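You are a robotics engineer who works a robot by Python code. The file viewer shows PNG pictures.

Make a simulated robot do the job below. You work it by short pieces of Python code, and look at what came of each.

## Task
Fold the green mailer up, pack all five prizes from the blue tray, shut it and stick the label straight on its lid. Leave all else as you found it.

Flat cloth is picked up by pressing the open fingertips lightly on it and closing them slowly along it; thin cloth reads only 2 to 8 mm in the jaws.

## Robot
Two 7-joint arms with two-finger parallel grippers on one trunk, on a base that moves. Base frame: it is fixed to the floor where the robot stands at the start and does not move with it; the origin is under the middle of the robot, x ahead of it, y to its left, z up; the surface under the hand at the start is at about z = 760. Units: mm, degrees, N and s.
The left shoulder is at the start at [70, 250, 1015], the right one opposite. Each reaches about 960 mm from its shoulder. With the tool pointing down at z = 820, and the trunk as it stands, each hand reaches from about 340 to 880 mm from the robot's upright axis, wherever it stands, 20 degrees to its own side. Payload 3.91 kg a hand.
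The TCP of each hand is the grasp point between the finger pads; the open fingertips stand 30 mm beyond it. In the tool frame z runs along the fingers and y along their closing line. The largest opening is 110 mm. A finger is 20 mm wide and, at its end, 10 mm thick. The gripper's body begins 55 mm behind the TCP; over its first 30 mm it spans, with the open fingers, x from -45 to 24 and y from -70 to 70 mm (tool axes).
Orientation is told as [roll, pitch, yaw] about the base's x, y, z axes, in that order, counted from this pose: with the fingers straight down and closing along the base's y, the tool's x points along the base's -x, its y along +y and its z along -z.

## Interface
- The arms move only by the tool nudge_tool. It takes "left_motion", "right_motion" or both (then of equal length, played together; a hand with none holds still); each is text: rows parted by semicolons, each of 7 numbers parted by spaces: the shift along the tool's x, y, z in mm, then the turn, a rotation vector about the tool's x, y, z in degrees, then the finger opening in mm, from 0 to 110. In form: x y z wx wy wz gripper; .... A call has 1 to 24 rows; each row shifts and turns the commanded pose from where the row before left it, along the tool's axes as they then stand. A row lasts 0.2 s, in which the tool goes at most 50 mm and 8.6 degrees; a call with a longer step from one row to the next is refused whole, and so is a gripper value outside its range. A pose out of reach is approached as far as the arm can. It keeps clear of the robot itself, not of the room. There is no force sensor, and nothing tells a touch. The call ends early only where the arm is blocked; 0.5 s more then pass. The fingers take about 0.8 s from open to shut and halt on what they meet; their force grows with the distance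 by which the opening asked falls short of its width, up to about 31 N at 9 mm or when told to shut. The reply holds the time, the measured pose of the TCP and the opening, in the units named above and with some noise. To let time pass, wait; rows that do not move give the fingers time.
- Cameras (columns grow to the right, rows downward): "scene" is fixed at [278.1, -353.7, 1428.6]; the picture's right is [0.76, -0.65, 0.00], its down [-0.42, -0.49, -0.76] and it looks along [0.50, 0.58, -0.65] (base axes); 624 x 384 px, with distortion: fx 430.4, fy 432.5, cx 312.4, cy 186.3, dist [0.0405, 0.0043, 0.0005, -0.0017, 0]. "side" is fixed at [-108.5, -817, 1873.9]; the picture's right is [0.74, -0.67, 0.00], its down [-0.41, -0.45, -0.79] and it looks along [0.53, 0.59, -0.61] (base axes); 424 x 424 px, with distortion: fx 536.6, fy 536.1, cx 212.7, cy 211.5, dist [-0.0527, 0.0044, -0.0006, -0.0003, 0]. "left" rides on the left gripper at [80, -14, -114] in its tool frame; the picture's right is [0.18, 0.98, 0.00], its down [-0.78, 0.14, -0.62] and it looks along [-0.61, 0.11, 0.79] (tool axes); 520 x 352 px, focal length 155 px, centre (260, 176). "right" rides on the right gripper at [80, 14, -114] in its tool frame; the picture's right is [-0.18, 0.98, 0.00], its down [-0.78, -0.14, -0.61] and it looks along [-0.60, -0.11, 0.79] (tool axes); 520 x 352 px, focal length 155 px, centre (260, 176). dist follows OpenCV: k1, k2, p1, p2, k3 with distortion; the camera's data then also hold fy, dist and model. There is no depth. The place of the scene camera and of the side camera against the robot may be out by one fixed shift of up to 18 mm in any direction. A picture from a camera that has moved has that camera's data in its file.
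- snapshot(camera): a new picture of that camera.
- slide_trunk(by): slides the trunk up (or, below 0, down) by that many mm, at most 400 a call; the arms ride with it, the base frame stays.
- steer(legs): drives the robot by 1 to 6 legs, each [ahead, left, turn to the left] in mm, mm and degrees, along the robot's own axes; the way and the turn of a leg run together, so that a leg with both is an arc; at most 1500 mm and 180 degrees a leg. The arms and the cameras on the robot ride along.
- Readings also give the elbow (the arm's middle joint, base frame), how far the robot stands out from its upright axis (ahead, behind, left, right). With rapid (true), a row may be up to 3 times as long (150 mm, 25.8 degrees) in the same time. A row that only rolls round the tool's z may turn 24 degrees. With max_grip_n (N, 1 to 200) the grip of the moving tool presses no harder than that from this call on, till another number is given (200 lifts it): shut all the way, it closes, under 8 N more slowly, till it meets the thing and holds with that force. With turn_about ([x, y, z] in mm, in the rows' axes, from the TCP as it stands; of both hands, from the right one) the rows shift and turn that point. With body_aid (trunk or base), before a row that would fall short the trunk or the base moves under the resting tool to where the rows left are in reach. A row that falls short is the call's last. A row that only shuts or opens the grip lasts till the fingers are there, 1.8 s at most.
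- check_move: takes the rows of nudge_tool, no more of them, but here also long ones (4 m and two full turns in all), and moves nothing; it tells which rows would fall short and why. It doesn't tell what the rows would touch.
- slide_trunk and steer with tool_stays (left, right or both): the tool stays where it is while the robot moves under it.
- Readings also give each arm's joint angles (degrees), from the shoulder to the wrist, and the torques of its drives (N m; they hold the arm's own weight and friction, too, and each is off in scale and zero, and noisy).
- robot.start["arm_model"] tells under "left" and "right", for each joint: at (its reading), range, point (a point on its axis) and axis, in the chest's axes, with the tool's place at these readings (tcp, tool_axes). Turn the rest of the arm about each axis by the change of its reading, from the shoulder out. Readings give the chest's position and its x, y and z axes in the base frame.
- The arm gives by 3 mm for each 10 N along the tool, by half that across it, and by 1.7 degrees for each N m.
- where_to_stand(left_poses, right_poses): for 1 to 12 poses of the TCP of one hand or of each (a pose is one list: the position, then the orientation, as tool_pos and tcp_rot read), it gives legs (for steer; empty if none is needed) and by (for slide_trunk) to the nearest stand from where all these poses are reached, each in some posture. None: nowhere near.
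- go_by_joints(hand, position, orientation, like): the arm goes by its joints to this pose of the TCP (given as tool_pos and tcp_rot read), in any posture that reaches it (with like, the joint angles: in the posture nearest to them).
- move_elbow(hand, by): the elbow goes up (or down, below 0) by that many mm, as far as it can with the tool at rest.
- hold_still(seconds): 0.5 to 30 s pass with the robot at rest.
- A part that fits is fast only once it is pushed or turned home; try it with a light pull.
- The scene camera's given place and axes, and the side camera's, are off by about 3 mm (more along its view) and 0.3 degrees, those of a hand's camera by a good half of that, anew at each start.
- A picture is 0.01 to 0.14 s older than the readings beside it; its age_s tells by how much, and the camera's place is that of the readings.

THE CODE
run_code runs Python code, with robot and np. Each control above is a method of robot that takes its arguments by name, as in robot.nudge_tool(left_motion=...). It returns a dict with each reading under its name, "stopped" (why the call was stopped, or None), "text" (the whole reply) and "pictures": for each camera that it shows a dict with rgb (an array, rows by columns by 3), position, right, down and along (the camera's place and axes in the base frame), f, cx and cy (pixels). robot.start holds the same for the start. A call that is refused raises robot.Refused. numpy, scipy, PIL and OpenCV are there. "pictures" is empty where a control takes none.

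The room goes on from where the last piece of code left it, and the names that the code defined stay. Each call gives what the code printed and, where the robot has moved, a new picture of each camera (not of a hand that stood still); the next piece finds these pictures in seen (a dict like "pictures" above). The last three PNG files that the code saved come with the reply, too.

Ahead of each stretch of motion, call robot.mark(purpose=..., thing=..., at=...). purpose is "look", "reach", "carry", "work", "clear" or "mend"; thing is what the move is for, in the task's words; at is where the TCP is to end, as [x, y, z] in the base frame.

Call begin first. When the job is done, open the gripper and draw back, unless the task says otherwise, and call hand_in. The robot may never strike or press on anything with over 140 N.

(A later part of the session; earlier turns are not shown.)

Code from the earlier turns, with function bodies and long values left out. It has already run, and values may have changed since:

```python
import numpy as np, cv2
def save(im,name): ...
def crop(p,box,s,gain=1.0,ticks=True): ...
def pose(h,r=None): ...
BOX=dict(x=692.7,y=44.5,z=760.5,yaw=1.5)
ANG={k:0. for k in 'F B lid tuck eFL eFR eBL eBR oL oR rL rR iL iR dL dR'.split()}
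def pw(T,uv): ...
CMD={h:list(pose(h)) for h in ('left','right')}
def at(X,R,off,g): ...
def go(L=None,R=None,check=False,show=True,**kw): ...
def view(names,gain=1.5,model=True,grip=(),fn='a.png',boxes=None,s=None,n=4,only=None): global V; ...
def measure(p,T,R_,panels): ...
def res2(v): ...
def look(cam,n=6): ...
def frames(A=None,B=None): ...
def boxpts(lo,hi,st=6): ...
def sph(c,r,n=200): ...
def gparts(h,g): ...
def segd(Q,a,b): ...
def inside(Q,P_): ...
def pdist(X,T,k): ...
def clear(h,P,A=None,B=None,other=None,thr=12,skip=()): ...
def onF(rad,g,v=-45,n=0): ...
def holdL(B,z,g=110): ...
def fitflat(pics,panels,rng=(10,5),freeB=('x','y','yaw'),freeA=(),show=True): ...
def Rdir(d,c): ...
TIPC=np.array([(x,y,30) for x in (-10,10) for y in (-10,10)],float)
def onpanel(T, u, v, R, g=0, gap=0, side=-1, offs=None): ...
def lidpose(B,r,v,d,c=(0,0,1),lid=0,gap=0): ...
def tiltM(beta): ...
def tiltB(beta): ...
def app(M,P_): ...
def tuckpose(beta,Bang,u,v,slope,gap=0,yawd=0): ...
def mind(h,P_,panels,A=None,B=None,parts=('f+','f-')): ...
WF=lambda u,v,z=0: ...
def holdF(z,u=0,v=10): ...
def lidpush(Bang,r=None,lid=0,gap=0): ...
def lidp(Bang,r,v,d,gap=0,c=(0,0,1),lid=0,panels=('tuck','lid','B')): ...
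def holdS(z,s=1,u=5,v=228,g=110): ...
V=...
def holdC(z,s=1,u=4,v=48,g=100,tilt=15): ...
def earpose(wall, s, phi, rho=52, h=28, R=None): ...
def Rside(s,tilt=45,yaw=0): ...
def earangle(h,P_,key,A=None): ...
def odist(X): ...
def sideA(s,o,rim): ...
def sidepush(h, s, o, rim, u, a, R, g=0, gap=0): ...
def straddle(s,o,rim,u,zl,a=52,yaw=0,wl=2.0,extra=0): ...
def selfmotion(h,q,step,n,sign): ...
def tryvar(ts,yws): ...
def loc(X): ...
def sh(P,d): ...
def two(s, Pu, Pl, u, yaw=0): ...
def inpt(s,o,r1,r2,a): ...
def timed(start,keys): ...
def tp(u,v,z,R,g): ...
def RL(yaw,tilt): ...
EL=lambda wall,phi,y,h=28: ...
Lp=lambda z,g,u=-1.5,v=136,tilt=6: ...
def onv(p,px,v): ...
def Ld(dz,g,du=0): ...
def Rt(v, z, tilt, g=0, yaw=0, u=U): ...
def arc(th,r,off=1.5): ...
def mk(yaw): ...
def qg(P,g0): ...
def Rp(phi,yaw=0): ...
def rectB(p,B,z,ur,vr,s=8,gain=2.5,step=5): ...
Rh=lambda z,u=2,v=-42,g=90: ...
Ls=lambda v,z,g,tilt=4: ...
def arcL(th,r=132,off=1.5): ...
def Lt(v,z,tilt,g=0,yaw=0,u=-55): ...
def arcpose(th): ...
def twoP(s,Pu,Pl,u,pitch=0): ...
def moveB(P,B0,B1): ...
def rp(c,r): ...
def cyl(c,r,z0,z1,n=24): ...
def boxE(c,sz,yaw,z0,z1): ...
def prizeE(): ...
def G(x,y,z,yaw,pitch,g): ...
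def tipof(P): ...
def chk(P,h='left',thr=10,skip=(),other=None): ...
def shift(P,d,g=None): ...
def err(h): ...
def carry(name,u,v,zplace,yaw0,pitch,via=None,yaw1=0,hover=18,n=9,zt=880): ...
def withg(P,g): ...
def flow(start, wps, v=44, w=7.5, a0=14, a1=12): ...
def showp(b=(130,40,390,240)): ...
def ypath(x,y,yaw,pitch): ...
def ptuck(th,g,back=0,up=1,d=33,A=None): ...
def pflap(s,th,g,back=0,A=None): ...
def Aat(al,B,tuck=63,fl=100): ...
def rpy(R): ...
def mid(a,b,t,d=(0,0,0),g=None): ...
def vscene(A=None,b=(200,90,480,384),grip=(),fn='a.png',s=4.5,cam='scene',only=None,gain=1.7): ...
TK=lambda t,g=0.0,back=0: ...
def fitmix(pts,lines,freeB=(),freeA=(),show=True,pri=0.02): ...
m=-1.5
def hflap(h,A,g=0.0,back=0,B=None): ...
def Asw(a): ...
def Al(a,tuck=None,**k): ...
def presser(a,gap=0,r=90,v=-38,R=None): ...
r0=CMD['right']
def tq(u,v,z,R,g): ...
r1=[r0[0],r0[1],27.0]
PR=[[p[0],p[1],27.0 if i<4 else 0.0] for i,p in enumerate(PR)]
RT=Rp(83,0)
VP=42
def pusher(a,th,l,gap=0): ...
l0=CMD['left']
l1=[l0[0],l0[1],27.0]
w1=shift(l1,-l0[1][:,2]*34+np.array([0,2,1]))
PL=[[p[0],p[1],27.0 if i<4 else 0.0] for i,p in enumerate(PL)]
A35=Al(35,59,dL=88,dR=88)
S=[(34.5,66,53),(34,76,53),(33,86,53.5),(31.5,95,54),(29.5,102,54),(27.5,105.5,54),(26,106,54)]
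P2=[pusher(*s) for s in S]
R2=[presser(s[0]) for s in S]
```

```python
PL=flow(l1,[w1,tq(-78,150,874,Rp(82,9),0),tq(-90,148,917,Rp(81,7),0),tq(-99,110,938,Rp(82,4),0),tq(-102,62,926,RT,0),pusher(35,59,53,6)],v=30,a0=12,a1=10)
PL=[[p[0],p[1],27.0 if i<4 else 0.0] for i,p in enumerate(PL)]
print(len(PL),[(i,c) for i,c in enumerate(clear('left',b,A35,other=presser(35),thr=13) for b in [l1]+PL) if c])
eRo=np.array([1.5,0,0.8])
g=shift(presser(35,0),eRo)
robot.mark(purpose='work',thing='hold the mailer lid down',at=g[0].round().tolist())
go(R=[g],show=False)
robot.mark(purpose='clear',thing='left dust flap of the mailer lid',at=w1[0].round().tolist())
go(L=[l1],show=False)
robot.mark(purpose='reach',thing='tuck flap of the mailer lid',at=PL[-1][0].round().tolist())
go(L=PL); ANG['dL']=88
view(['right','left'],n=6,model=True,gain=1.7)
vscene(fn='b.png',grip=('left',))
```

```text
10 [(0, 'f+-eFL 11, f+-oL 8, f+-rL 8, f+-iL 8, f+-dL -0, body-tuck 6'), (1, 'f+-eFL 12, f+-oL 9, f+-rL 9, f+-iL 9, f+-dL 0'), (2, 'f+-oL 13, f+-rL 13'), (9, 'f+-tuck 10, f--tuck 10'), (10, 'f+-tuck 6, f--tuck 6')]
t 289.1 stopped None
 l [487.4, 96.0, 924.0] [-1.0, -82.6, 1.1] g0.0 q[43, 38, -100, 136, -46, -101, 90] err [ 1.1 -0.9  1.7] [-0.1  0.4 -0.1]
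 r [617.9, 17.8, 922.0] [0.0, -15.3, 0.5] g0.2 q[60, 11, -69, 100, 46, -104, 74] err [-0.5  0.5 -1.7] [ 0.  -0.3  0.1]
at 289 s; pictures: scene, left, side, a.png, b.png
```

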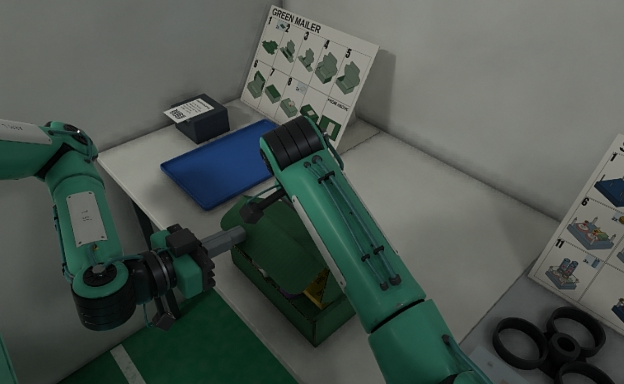

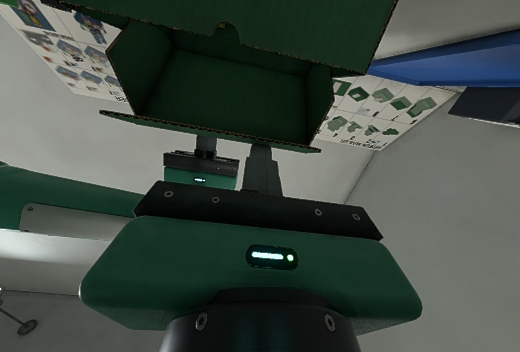

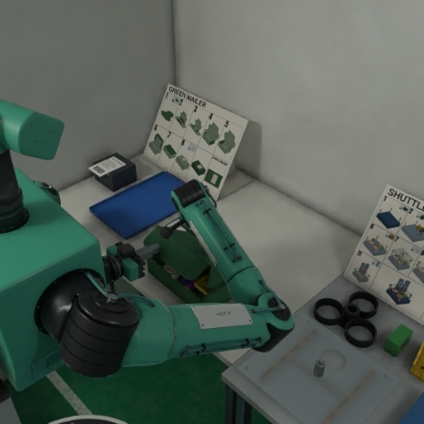

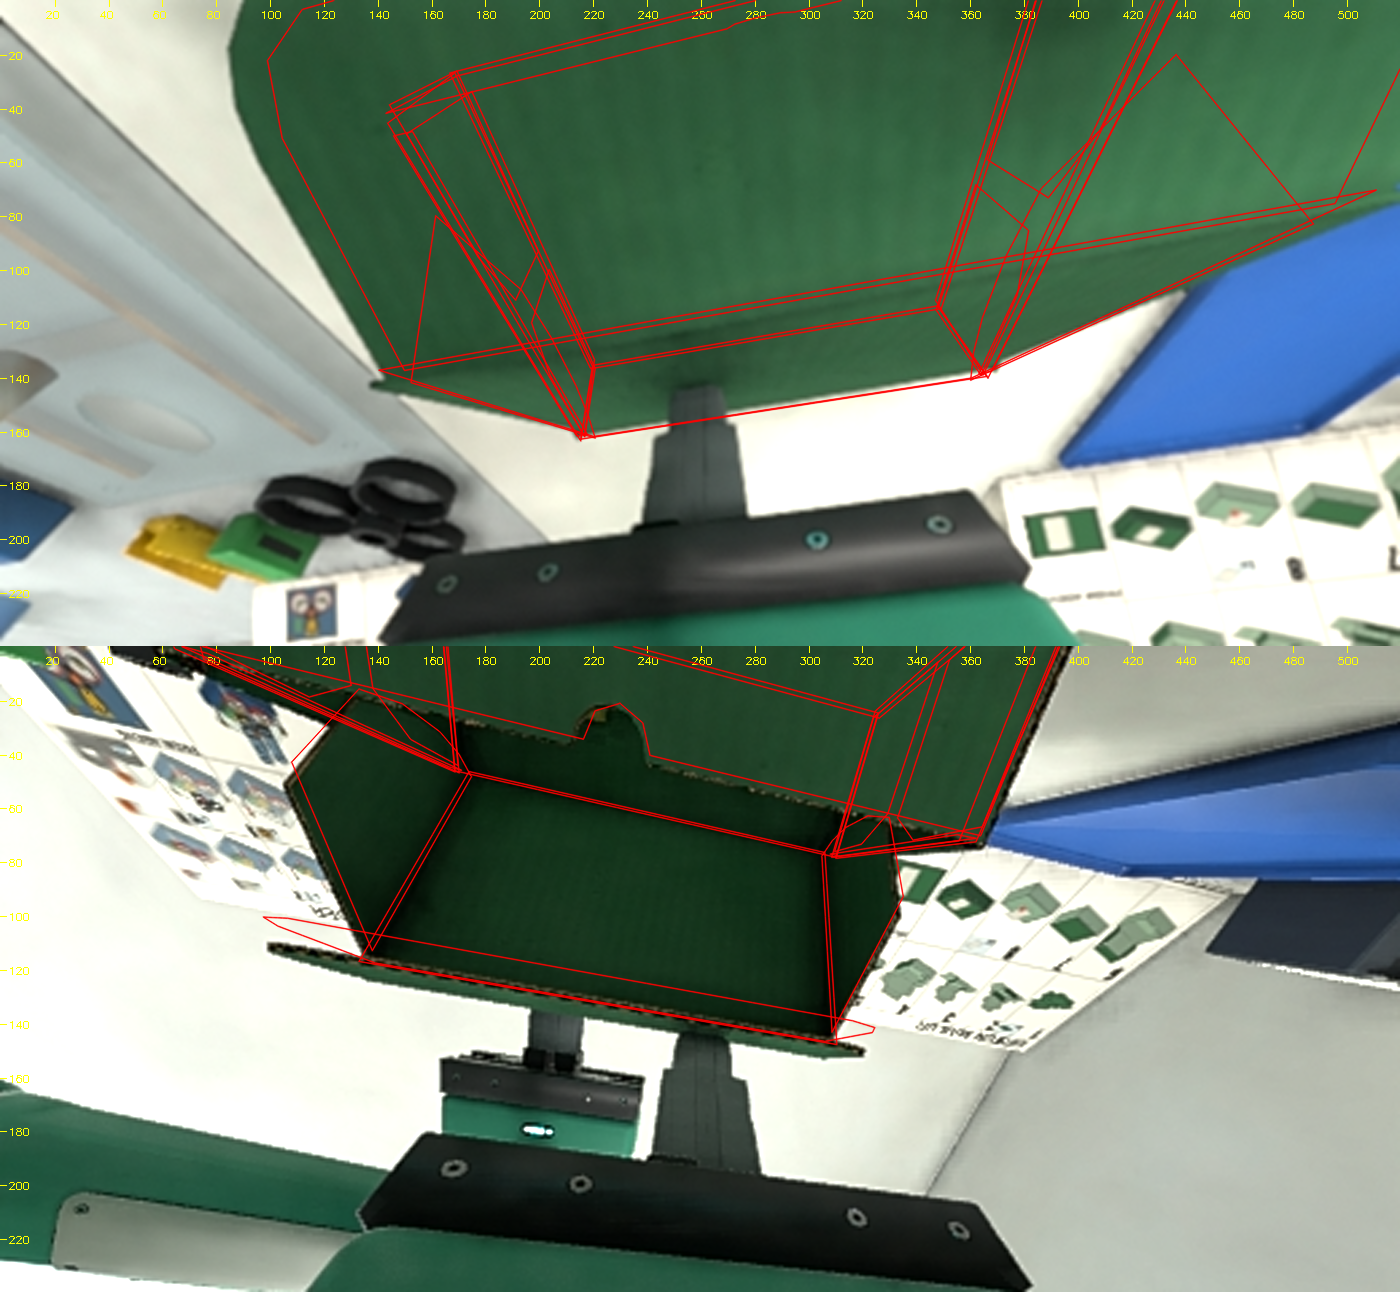

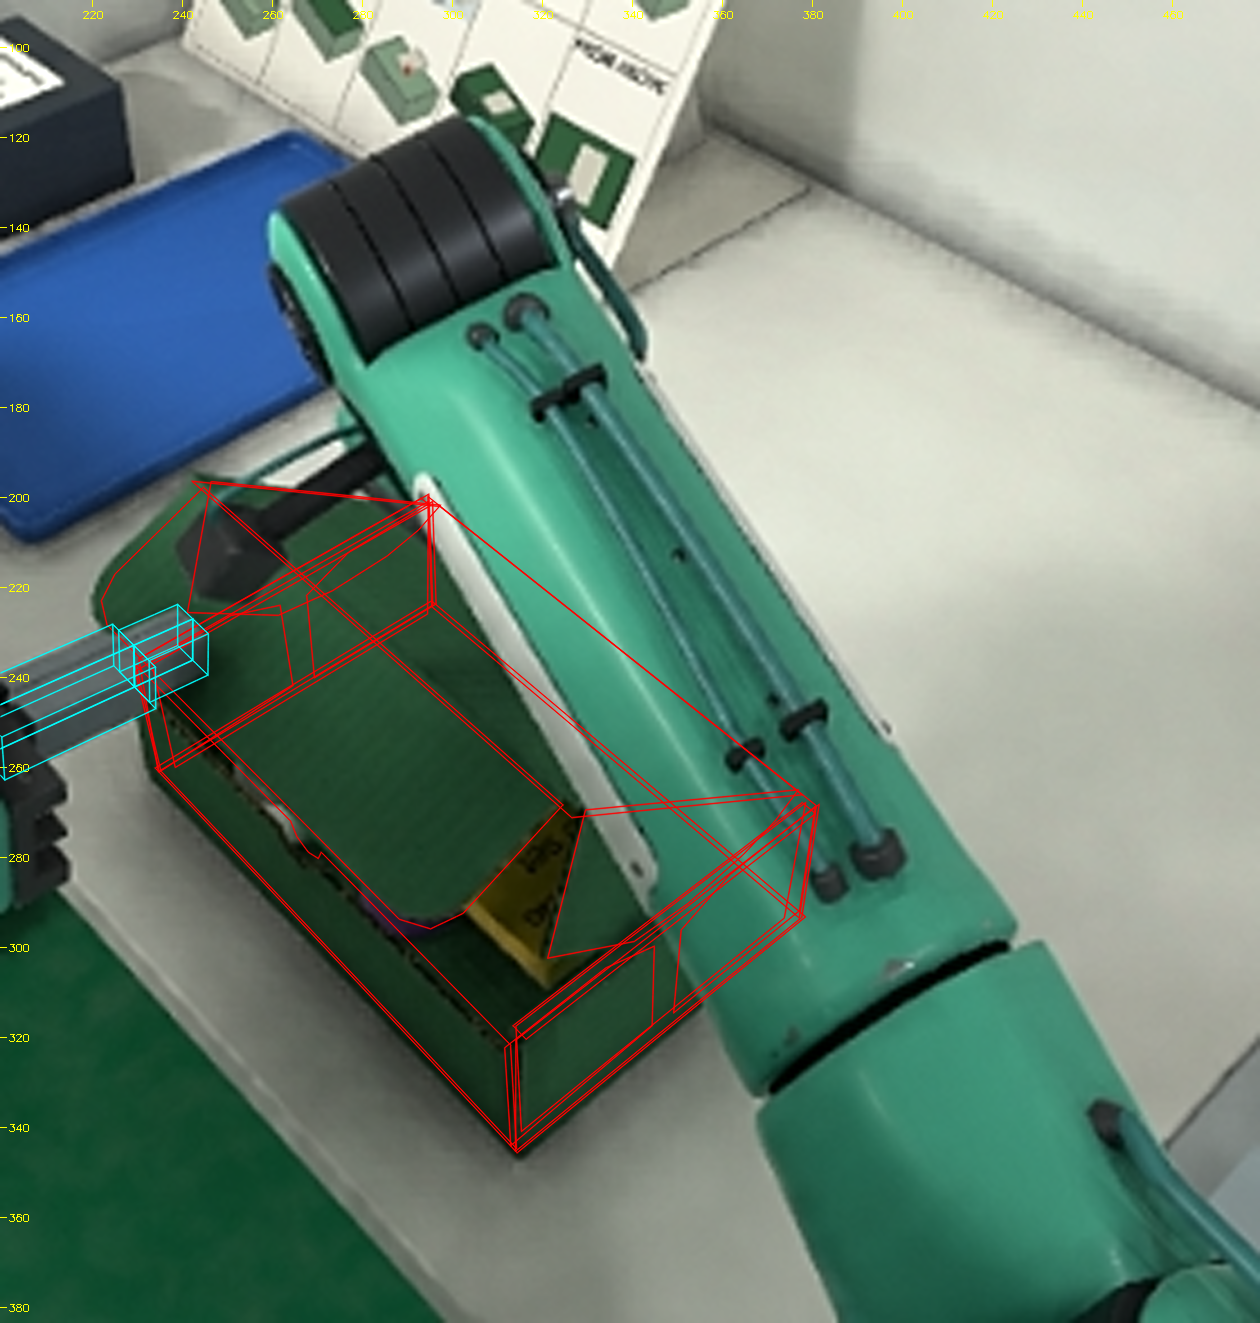

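```python
pL,pR,pS=V['left'],V['right'],V['scene']
pts=[(pR,'lid',(306.5,-113,m),(137,142.5)),(pL,'F',(-151,121,m),(364.5,73.5)),(pR,'B',(152,121,m),(367.5,137.5)),(pL,'dR',(276,-176,m),(106,50.5)),(pL,'dL',(276,176,m),(333,100))]
lines=[(pL,'tuck',(371,-80,m),(371,80,m),(140,116.8)),(pL,'tuck',(371,-80,m),(371,80,m),(280,142)),(pL,'F',(-151,-100,m),(-151,-20,m),(180,27)),(pL,'F',(-151,100,m),(-151,20,m),(280,53)),(pL,'F',(-151,121,m),(-80,121,m),(386,20)),
 (pR,'tuck',(310,-107,m),(350,-107,m),(108,80)),(pR,'lid',(152,113,m),(306,113,m),(450,103.5)),(pR,'lid',(152,-113,m),(306,-113,m),(180,153)),(pR,'B',(152,-100,-3),(152,100,-3),(300,148))]
fitmix(pts,lines,('x','y','yaw'),('B','lid','tuck','F','dL','dR'),pri=0.08)
print('alpha',180-ANG['B']-ANG['lid'])
print(mind('right',pose('right'),['lid']),mind('left',pose('left'),['tuck']))
view(['right','left'],n=6,model=True,gain=1.7)
```

```text
{'x': 611.4, 'y': 56.4, 'yaw': 0.0} {'B': 93.2, 'lid': 49.0, 'tuck': 60.8, 'F': 90.7, 'dL': 91.3, 'dR': 88.4} [-0.3  0.6 -0.4 -3.3  0.1 -0.4 -0.   0.1  0.1 -0.7 -0.6  0.1  0.8 -1.9
 -0.  -1.1 -0.5 -1.  -0.1]
alpha 37.84823682572737
-1.2667319600061575 0.029777661558060498
at 289 s; pictures: a.png
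```

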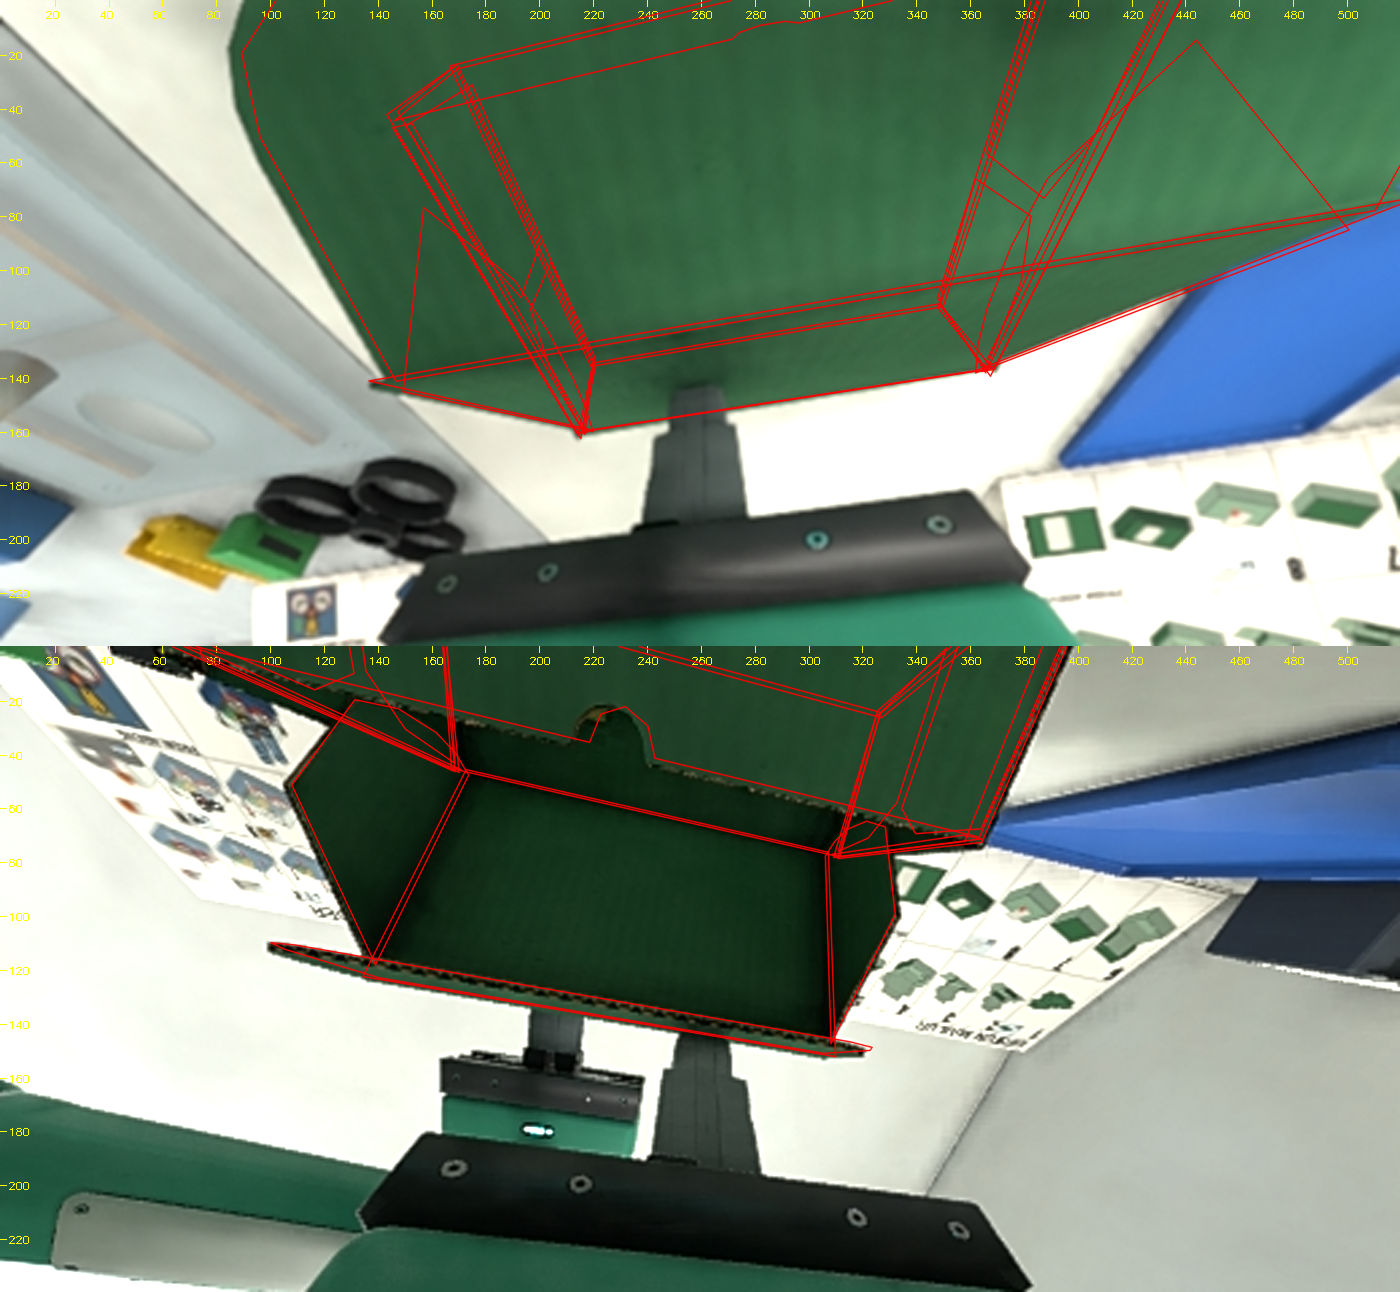

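```python
def Al(a,tuck=None,**k): return dict(ANG,lid=180-a-ANG['B'],**({} if tuck is None else {'tuck':tuck}),**k)
a_now=180-ANG['B']-ANG['lid']
Tl=frames()['lid']; pr=pose('right'); edge=pr[0]+pr[1]@np.array([10,0,30.]); el=(np.linalg.inv(Tl)@np.r_[edge,1])[:3]; print('right contact',el)
pl_=pose('left'); edgeL=pl_[0]+pl_[1]@np.array([10,0,30.]); print('left contact',(np.linalg.inv(frames()['tuck'])@np.r_[edgeL,1])[:3])
RPc=CMD['right'][1]; eRo=CMD['right'][0]-pr[0]
def presser(a):
    T=frames(Al(a))['lid']; P_=at(pw(T,el),RPc,(10,0,30),0.0)
    low=min(((P_[0]+RPc@c)-pw(T,el))@(-T[:3,2]) for c in TIPC)   # other tip edge leading
    return shift(P_,eRo-T[:3,2]*max(0,-low))
eLo=-err('left')
S=[(37,66,52),(36,75,51),(34.5,85,51),(32.5,94,51),(30.5,102,51),(28.5,107,51),(27,109,51)]
P2=[shift(pusher(*s),eLo) for s in S]; R2=[presser(s[0]) for s in S]
print([tipof(p).round(1) for p in P2]); print([pw(frames(Al(s[0],s[1]))['tuck'],(371,0,-3)).round(1) for s in S[-3:]], pw(frames()['F'],(-151,30,0)).round(1))
robot.mark(purpose='work',thing='tuck the flap in and shut the mailer lid',at=P2[-1][0].round().tolist())
go(L=P2,R=R2); ANG.update(Al(27,109))
view(['right','left'],n=6,model=True,gain=1.7)
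vscene(fn='b.png',grip=('left',))
```

```text
right contact [242.47223155 -38.62734014  -1.78260586]
left contact [359.61003363  39.68731241  -3.04609455]
[array([517.9,  99.2, 912. ]), array([521.9,  99.2, 902.8]), array([526.5,  99.2, 892. ]), array([531.5,  99.2, 881.8]), array([536.7,  99.2, 873.4]), array([540. ,  99.2, 867. ]), array([541.2,  99.2, 862.8])]
[array([532.4,  56.3, 852.4]), array([537.3,  56.4, 845.5]), array([539.3,  56.4, 841.2])] [533.8  86.3 833.8]
t 290.9 stopped None
 l [510.5, 98.9, 868.8] [-0.9, -82.5, 1.0] g0.0 q[41, 38, -100, 127, -47, -95, 97] err [-0.9 -0.2  2.4] [-0.1  0.5 -0.1]
 r [608.8, 16.5, 908.5] [0.0, -15.5, 0.5] g0.2 q[58, 11, -70, 101, 45, -103, 75] err [-0.6 -0.8 -0.8] [ 0.  -0.5  0.1]
at 291 s; pictures: scene, right, left, side, a.png, b.png
```

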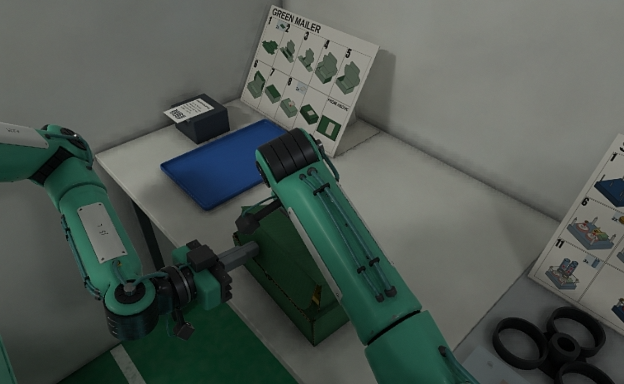

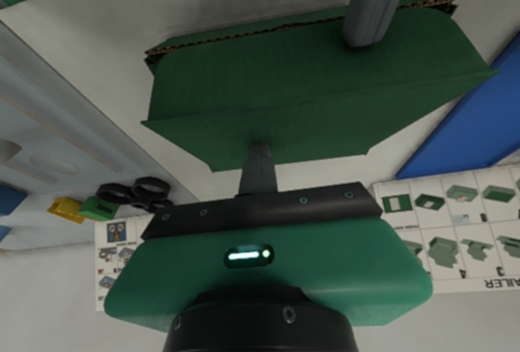

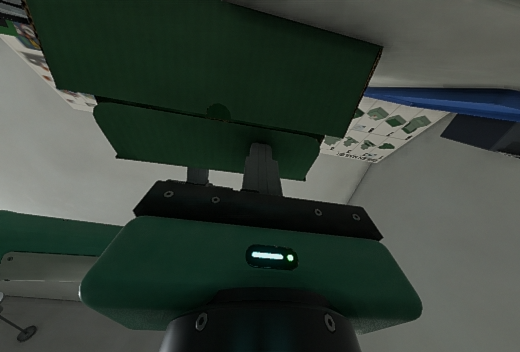

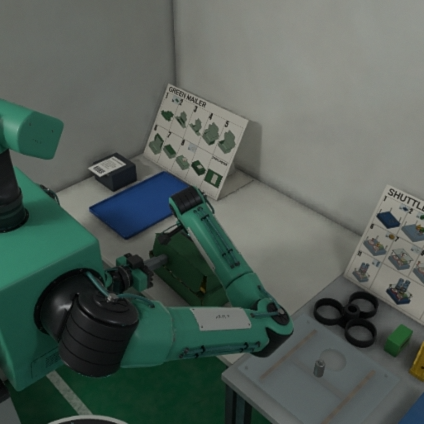

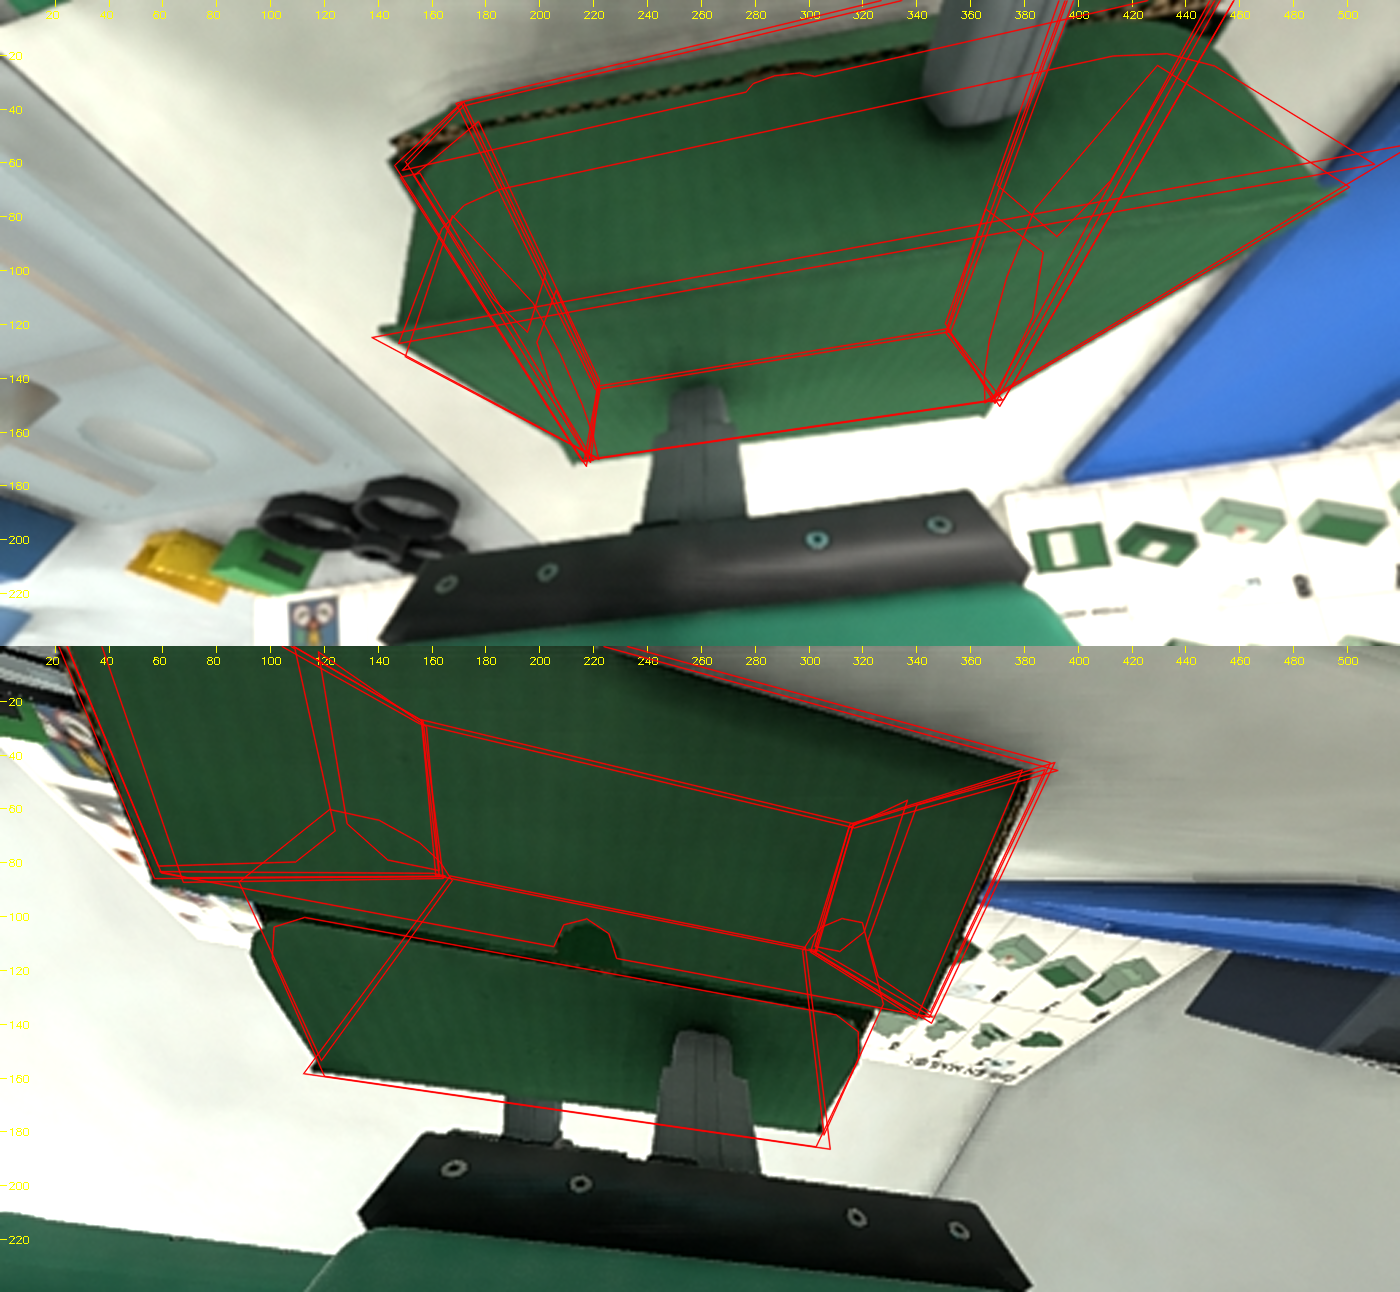

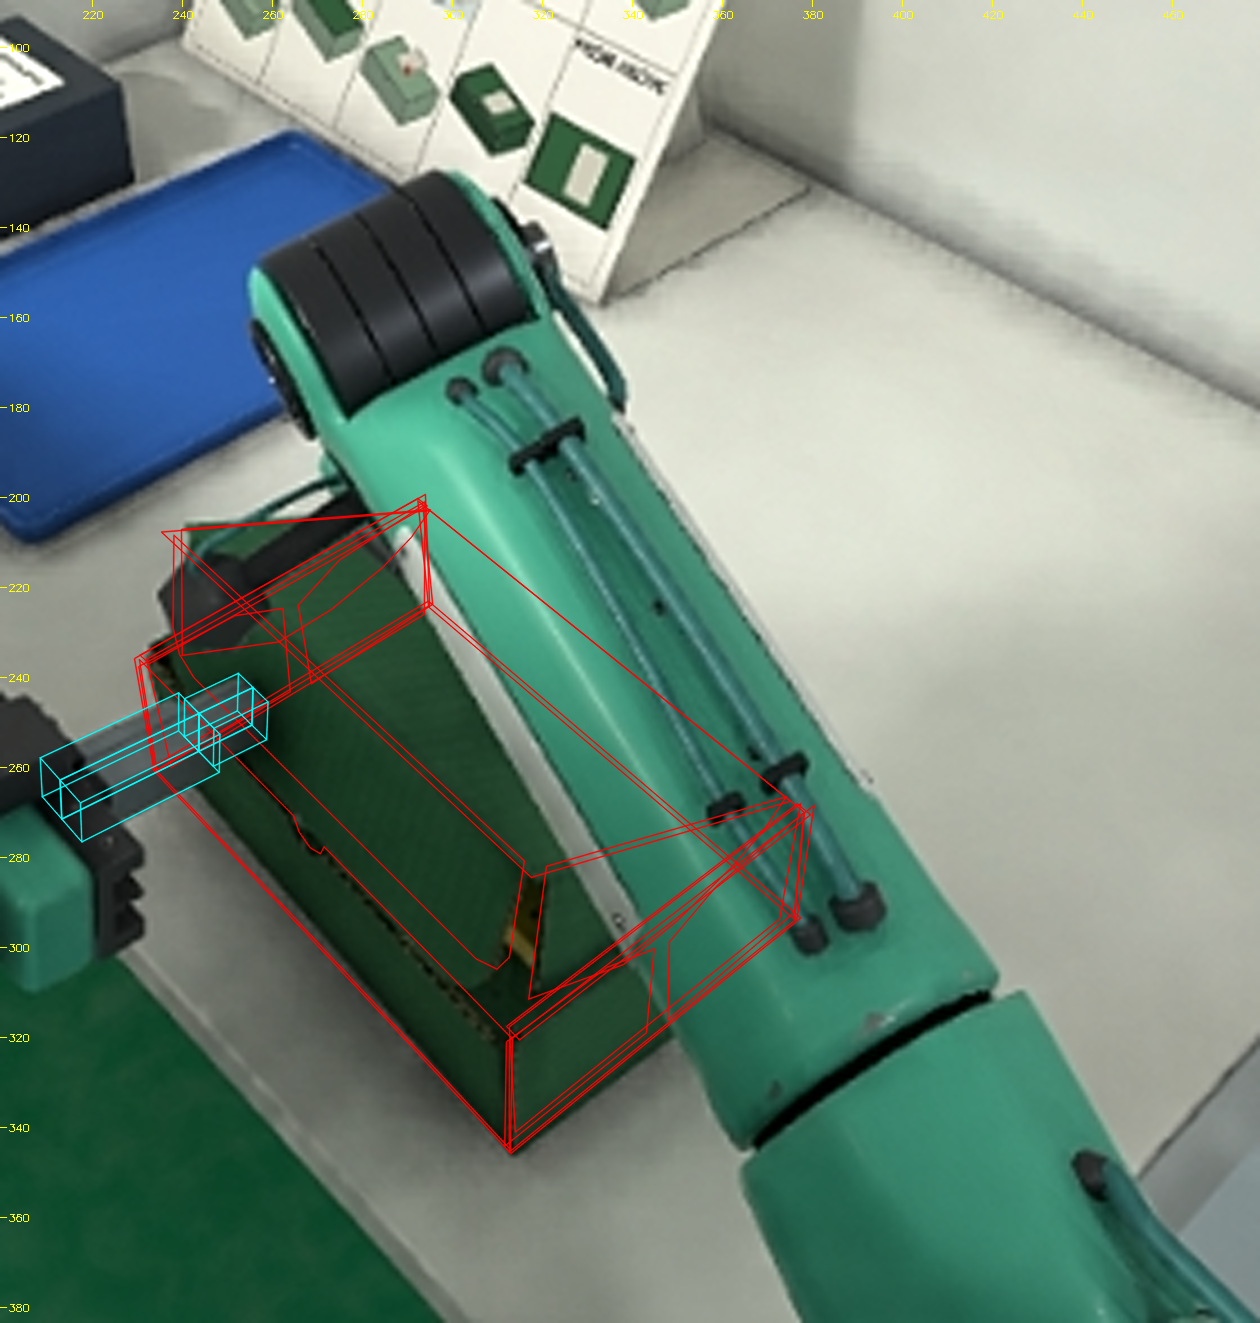

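```python
pL,pR,pS=look('left',8),look('right',10),look('scene',8)
save(np.vstack([crop(pR,(130,10,310,90),7.5,2.6),crop(pR,(340,0,520,80),7.5,2.6)]),'a.png')
save(np.vstack([crop(pL,(45,75,225,170),7.5,2.6),crop(pL,(190,95,370,190),7.5,2.6)]),'b.png')
save(crop(pS,(225,200,345,350),9,2.6),'c.png')
```

```text
at 291 s; pictures: a.png, b.png, c.png
```

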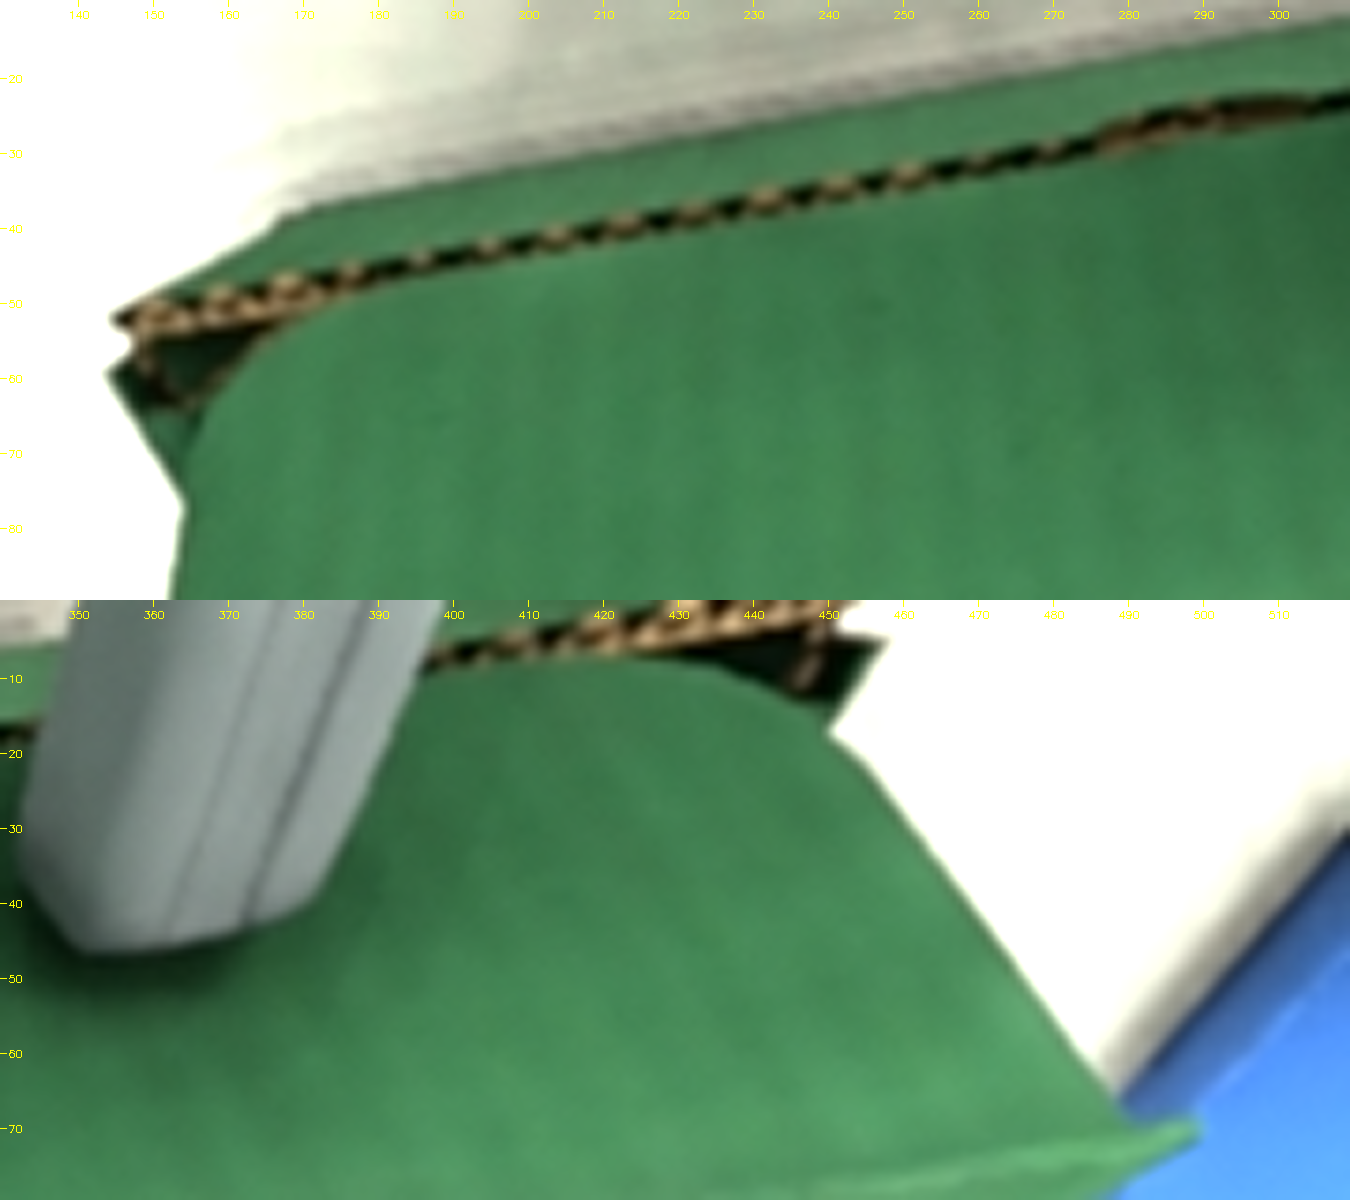

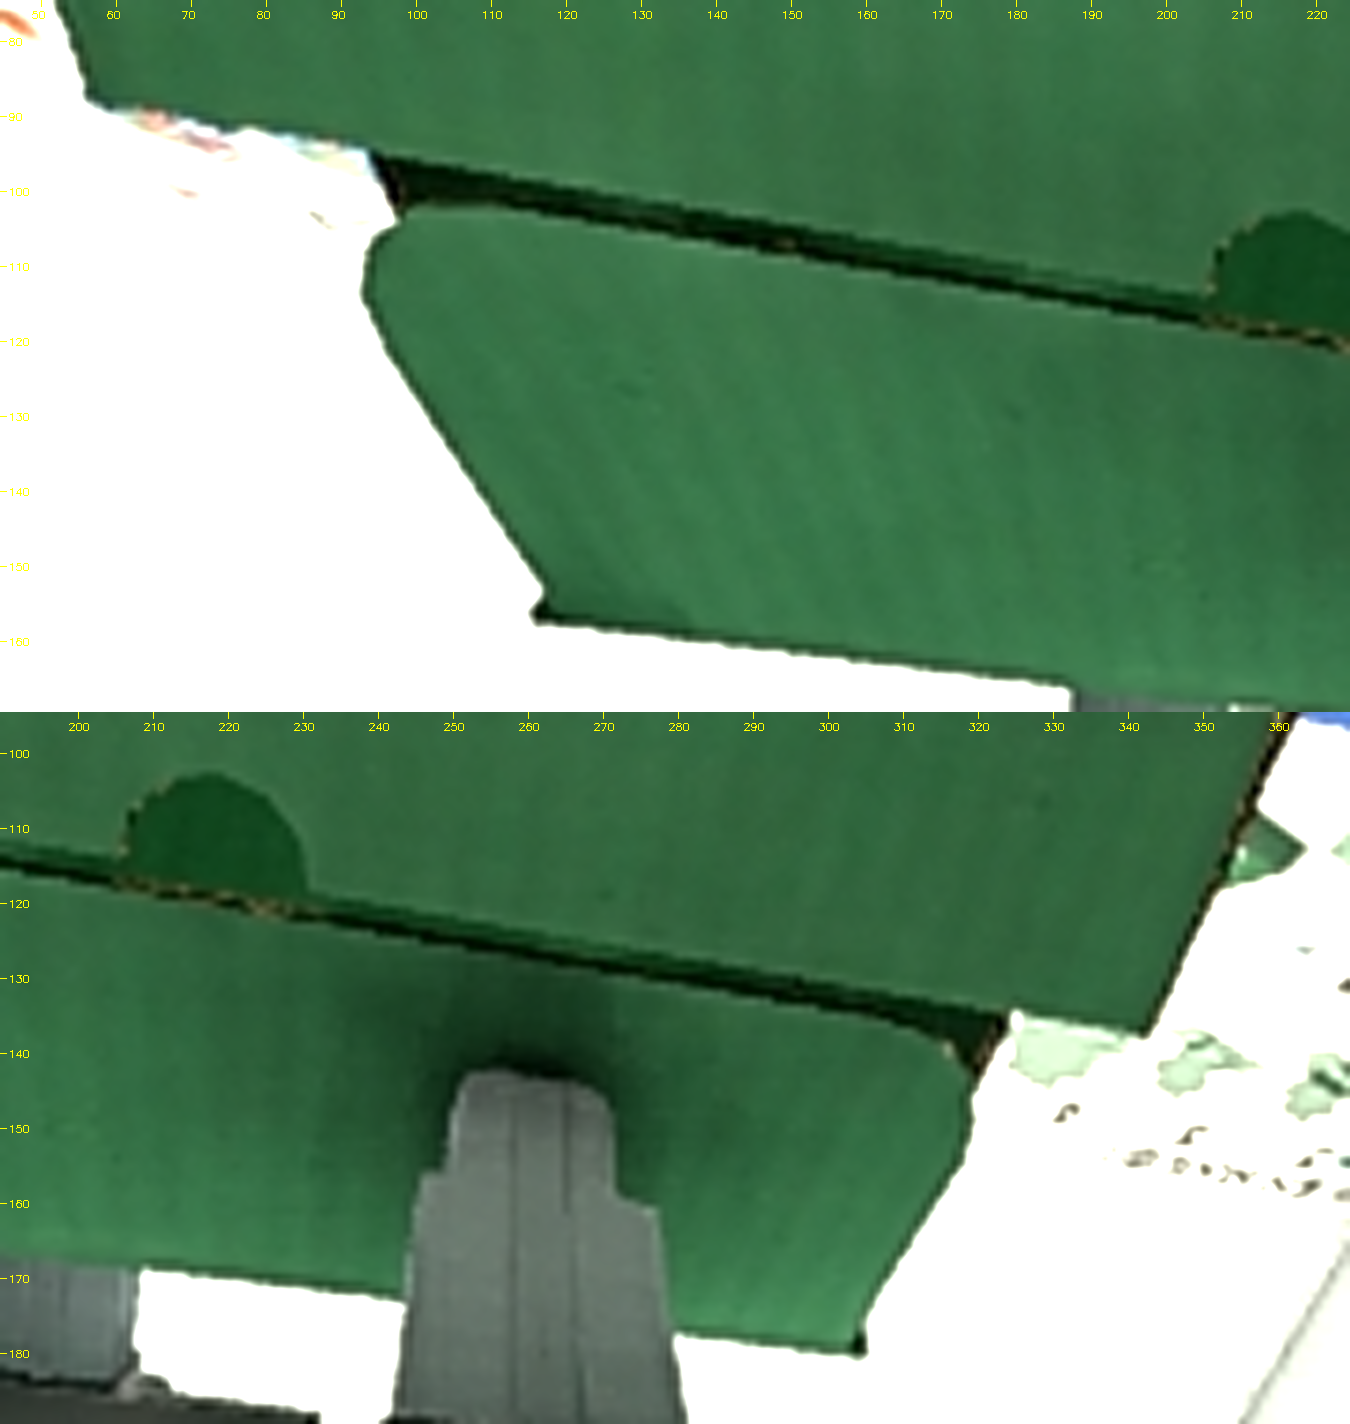

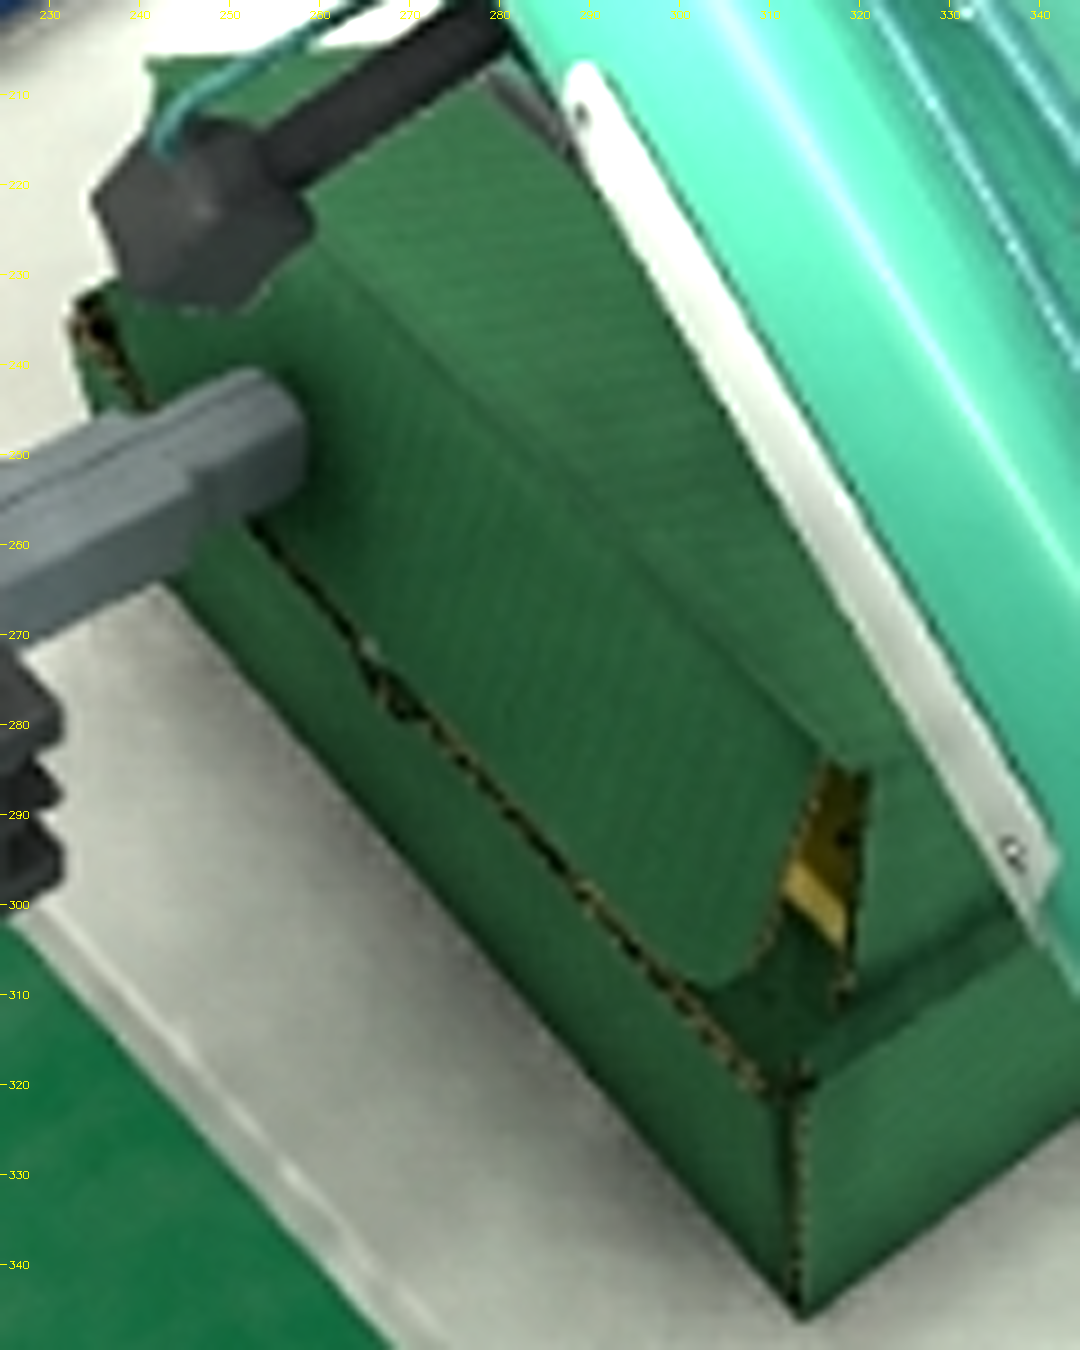

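```python
BOX['z']=764.3
pts=[(pR,'F',(-151,-121,m),(146,52.8)),(pL,'F',(-151,121,-3),(343,137.8)),(pL,'F',(-151,-121,-3),(56,88.2)),(pR,'lid',(306.5,113,-3),(499.5,70)),(pL,'lid',(306.5,113,-3),(305,180.5)),(pL,'lid',(306.5,-113,-3),(115.5,157.5)),
 (pS,'F',(-80,-121,-3),(313.8,346)),(pS,'F',(-151,121,m),(232.8,235.5)),(pR,'B',(152,121,-3),(366.5,154.5)),(pR,'B',(152,-121,-3),(212.5,172)),(pL,'F',(-80,121,-3),(383,45.5))]
lines=[(pR,'F',(-151,-100,m),(-151,-20,m),(165,49.8)),(pR,'F',(-151,100,m),(-151,20,m),(440,2.2)),(pR,'F',(-80,-100,-3),(-80,100,-3),(240,25)),
 (pR,'tuck',(371,-80,-3),(371,80,-3),(220,40.5)),(pR,'tuck',(371,-80,-3),(371,80,-3),(402,9)),(pL,'tuck',(371,-80,-3),(371,80,-3),(140,107.2)),(pL,'tuck',(371,-80,-3),(371,80,-3),(280,131.3)),
 (pR,'tuck',(310,107,-3),(350,107,-3),(470,41.5)),(pR,'tuck',(310,-107,-3),(350,-107,-3),(152.5,88))]
fitmix(pts,lines,('x','y','yaw','z'),('B','lid','tuck','F'),pri=0.05)
print('alpha',180-ANG['B']-ANG['lid'])
print(mind('right',pose('right'),['lid']),mind('left',pose('left'),['tuck']))
T=frames(); print('tuck tip',loc(pw(T['tuck'],(371,0,-3))),'wall inner top',loc(pw(T['F'],(-151,0,0))),'hinge',loc(pw(T['lid'],(152,0,m))))
for h,k in (('left','tuck'),('right','lid')):
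    p_=pose(h); print(h,(np.linalg.inv(T[k])@np.r_[p_[0]+p_[1]@np.array([10,0,30.]),1])[:3].round(1))
view(['right','left'],n=6,model=True,gain=1.7)
```

```text
{'x': 617.3, 'y': 54.4, 'yaw': -2.2, 'z': 764.9} {'B': 92.3, 'lid': 63.1, 'tuck': 95.6, 'F': 86.8} [-0.5  2.7  1.1 -0.8 -4.  -3.6  1.6  1.2  1.4 -0.1 -2.7 -1.8 -2.2 -1.2
 -0.9 -1.1 -2.1  0.7  2.1  1.1 -0.2  0.7 -1.1  0.4  0.5 -0.2  0.2  0.3
  0.1 -0.6  0.1]
alpha 24.595359455672302
0.42750573712166595 -0.6982422278705043
tuck tip [-85.8  -0.   74.2] wall inner top [-82.5   0.   69.5] hinge [77.1  0.  70.4]
left [354.1  41.6  -2.7]
right [247.3 -38.2  -3.6]
at 291 s; pictures: a.png
```

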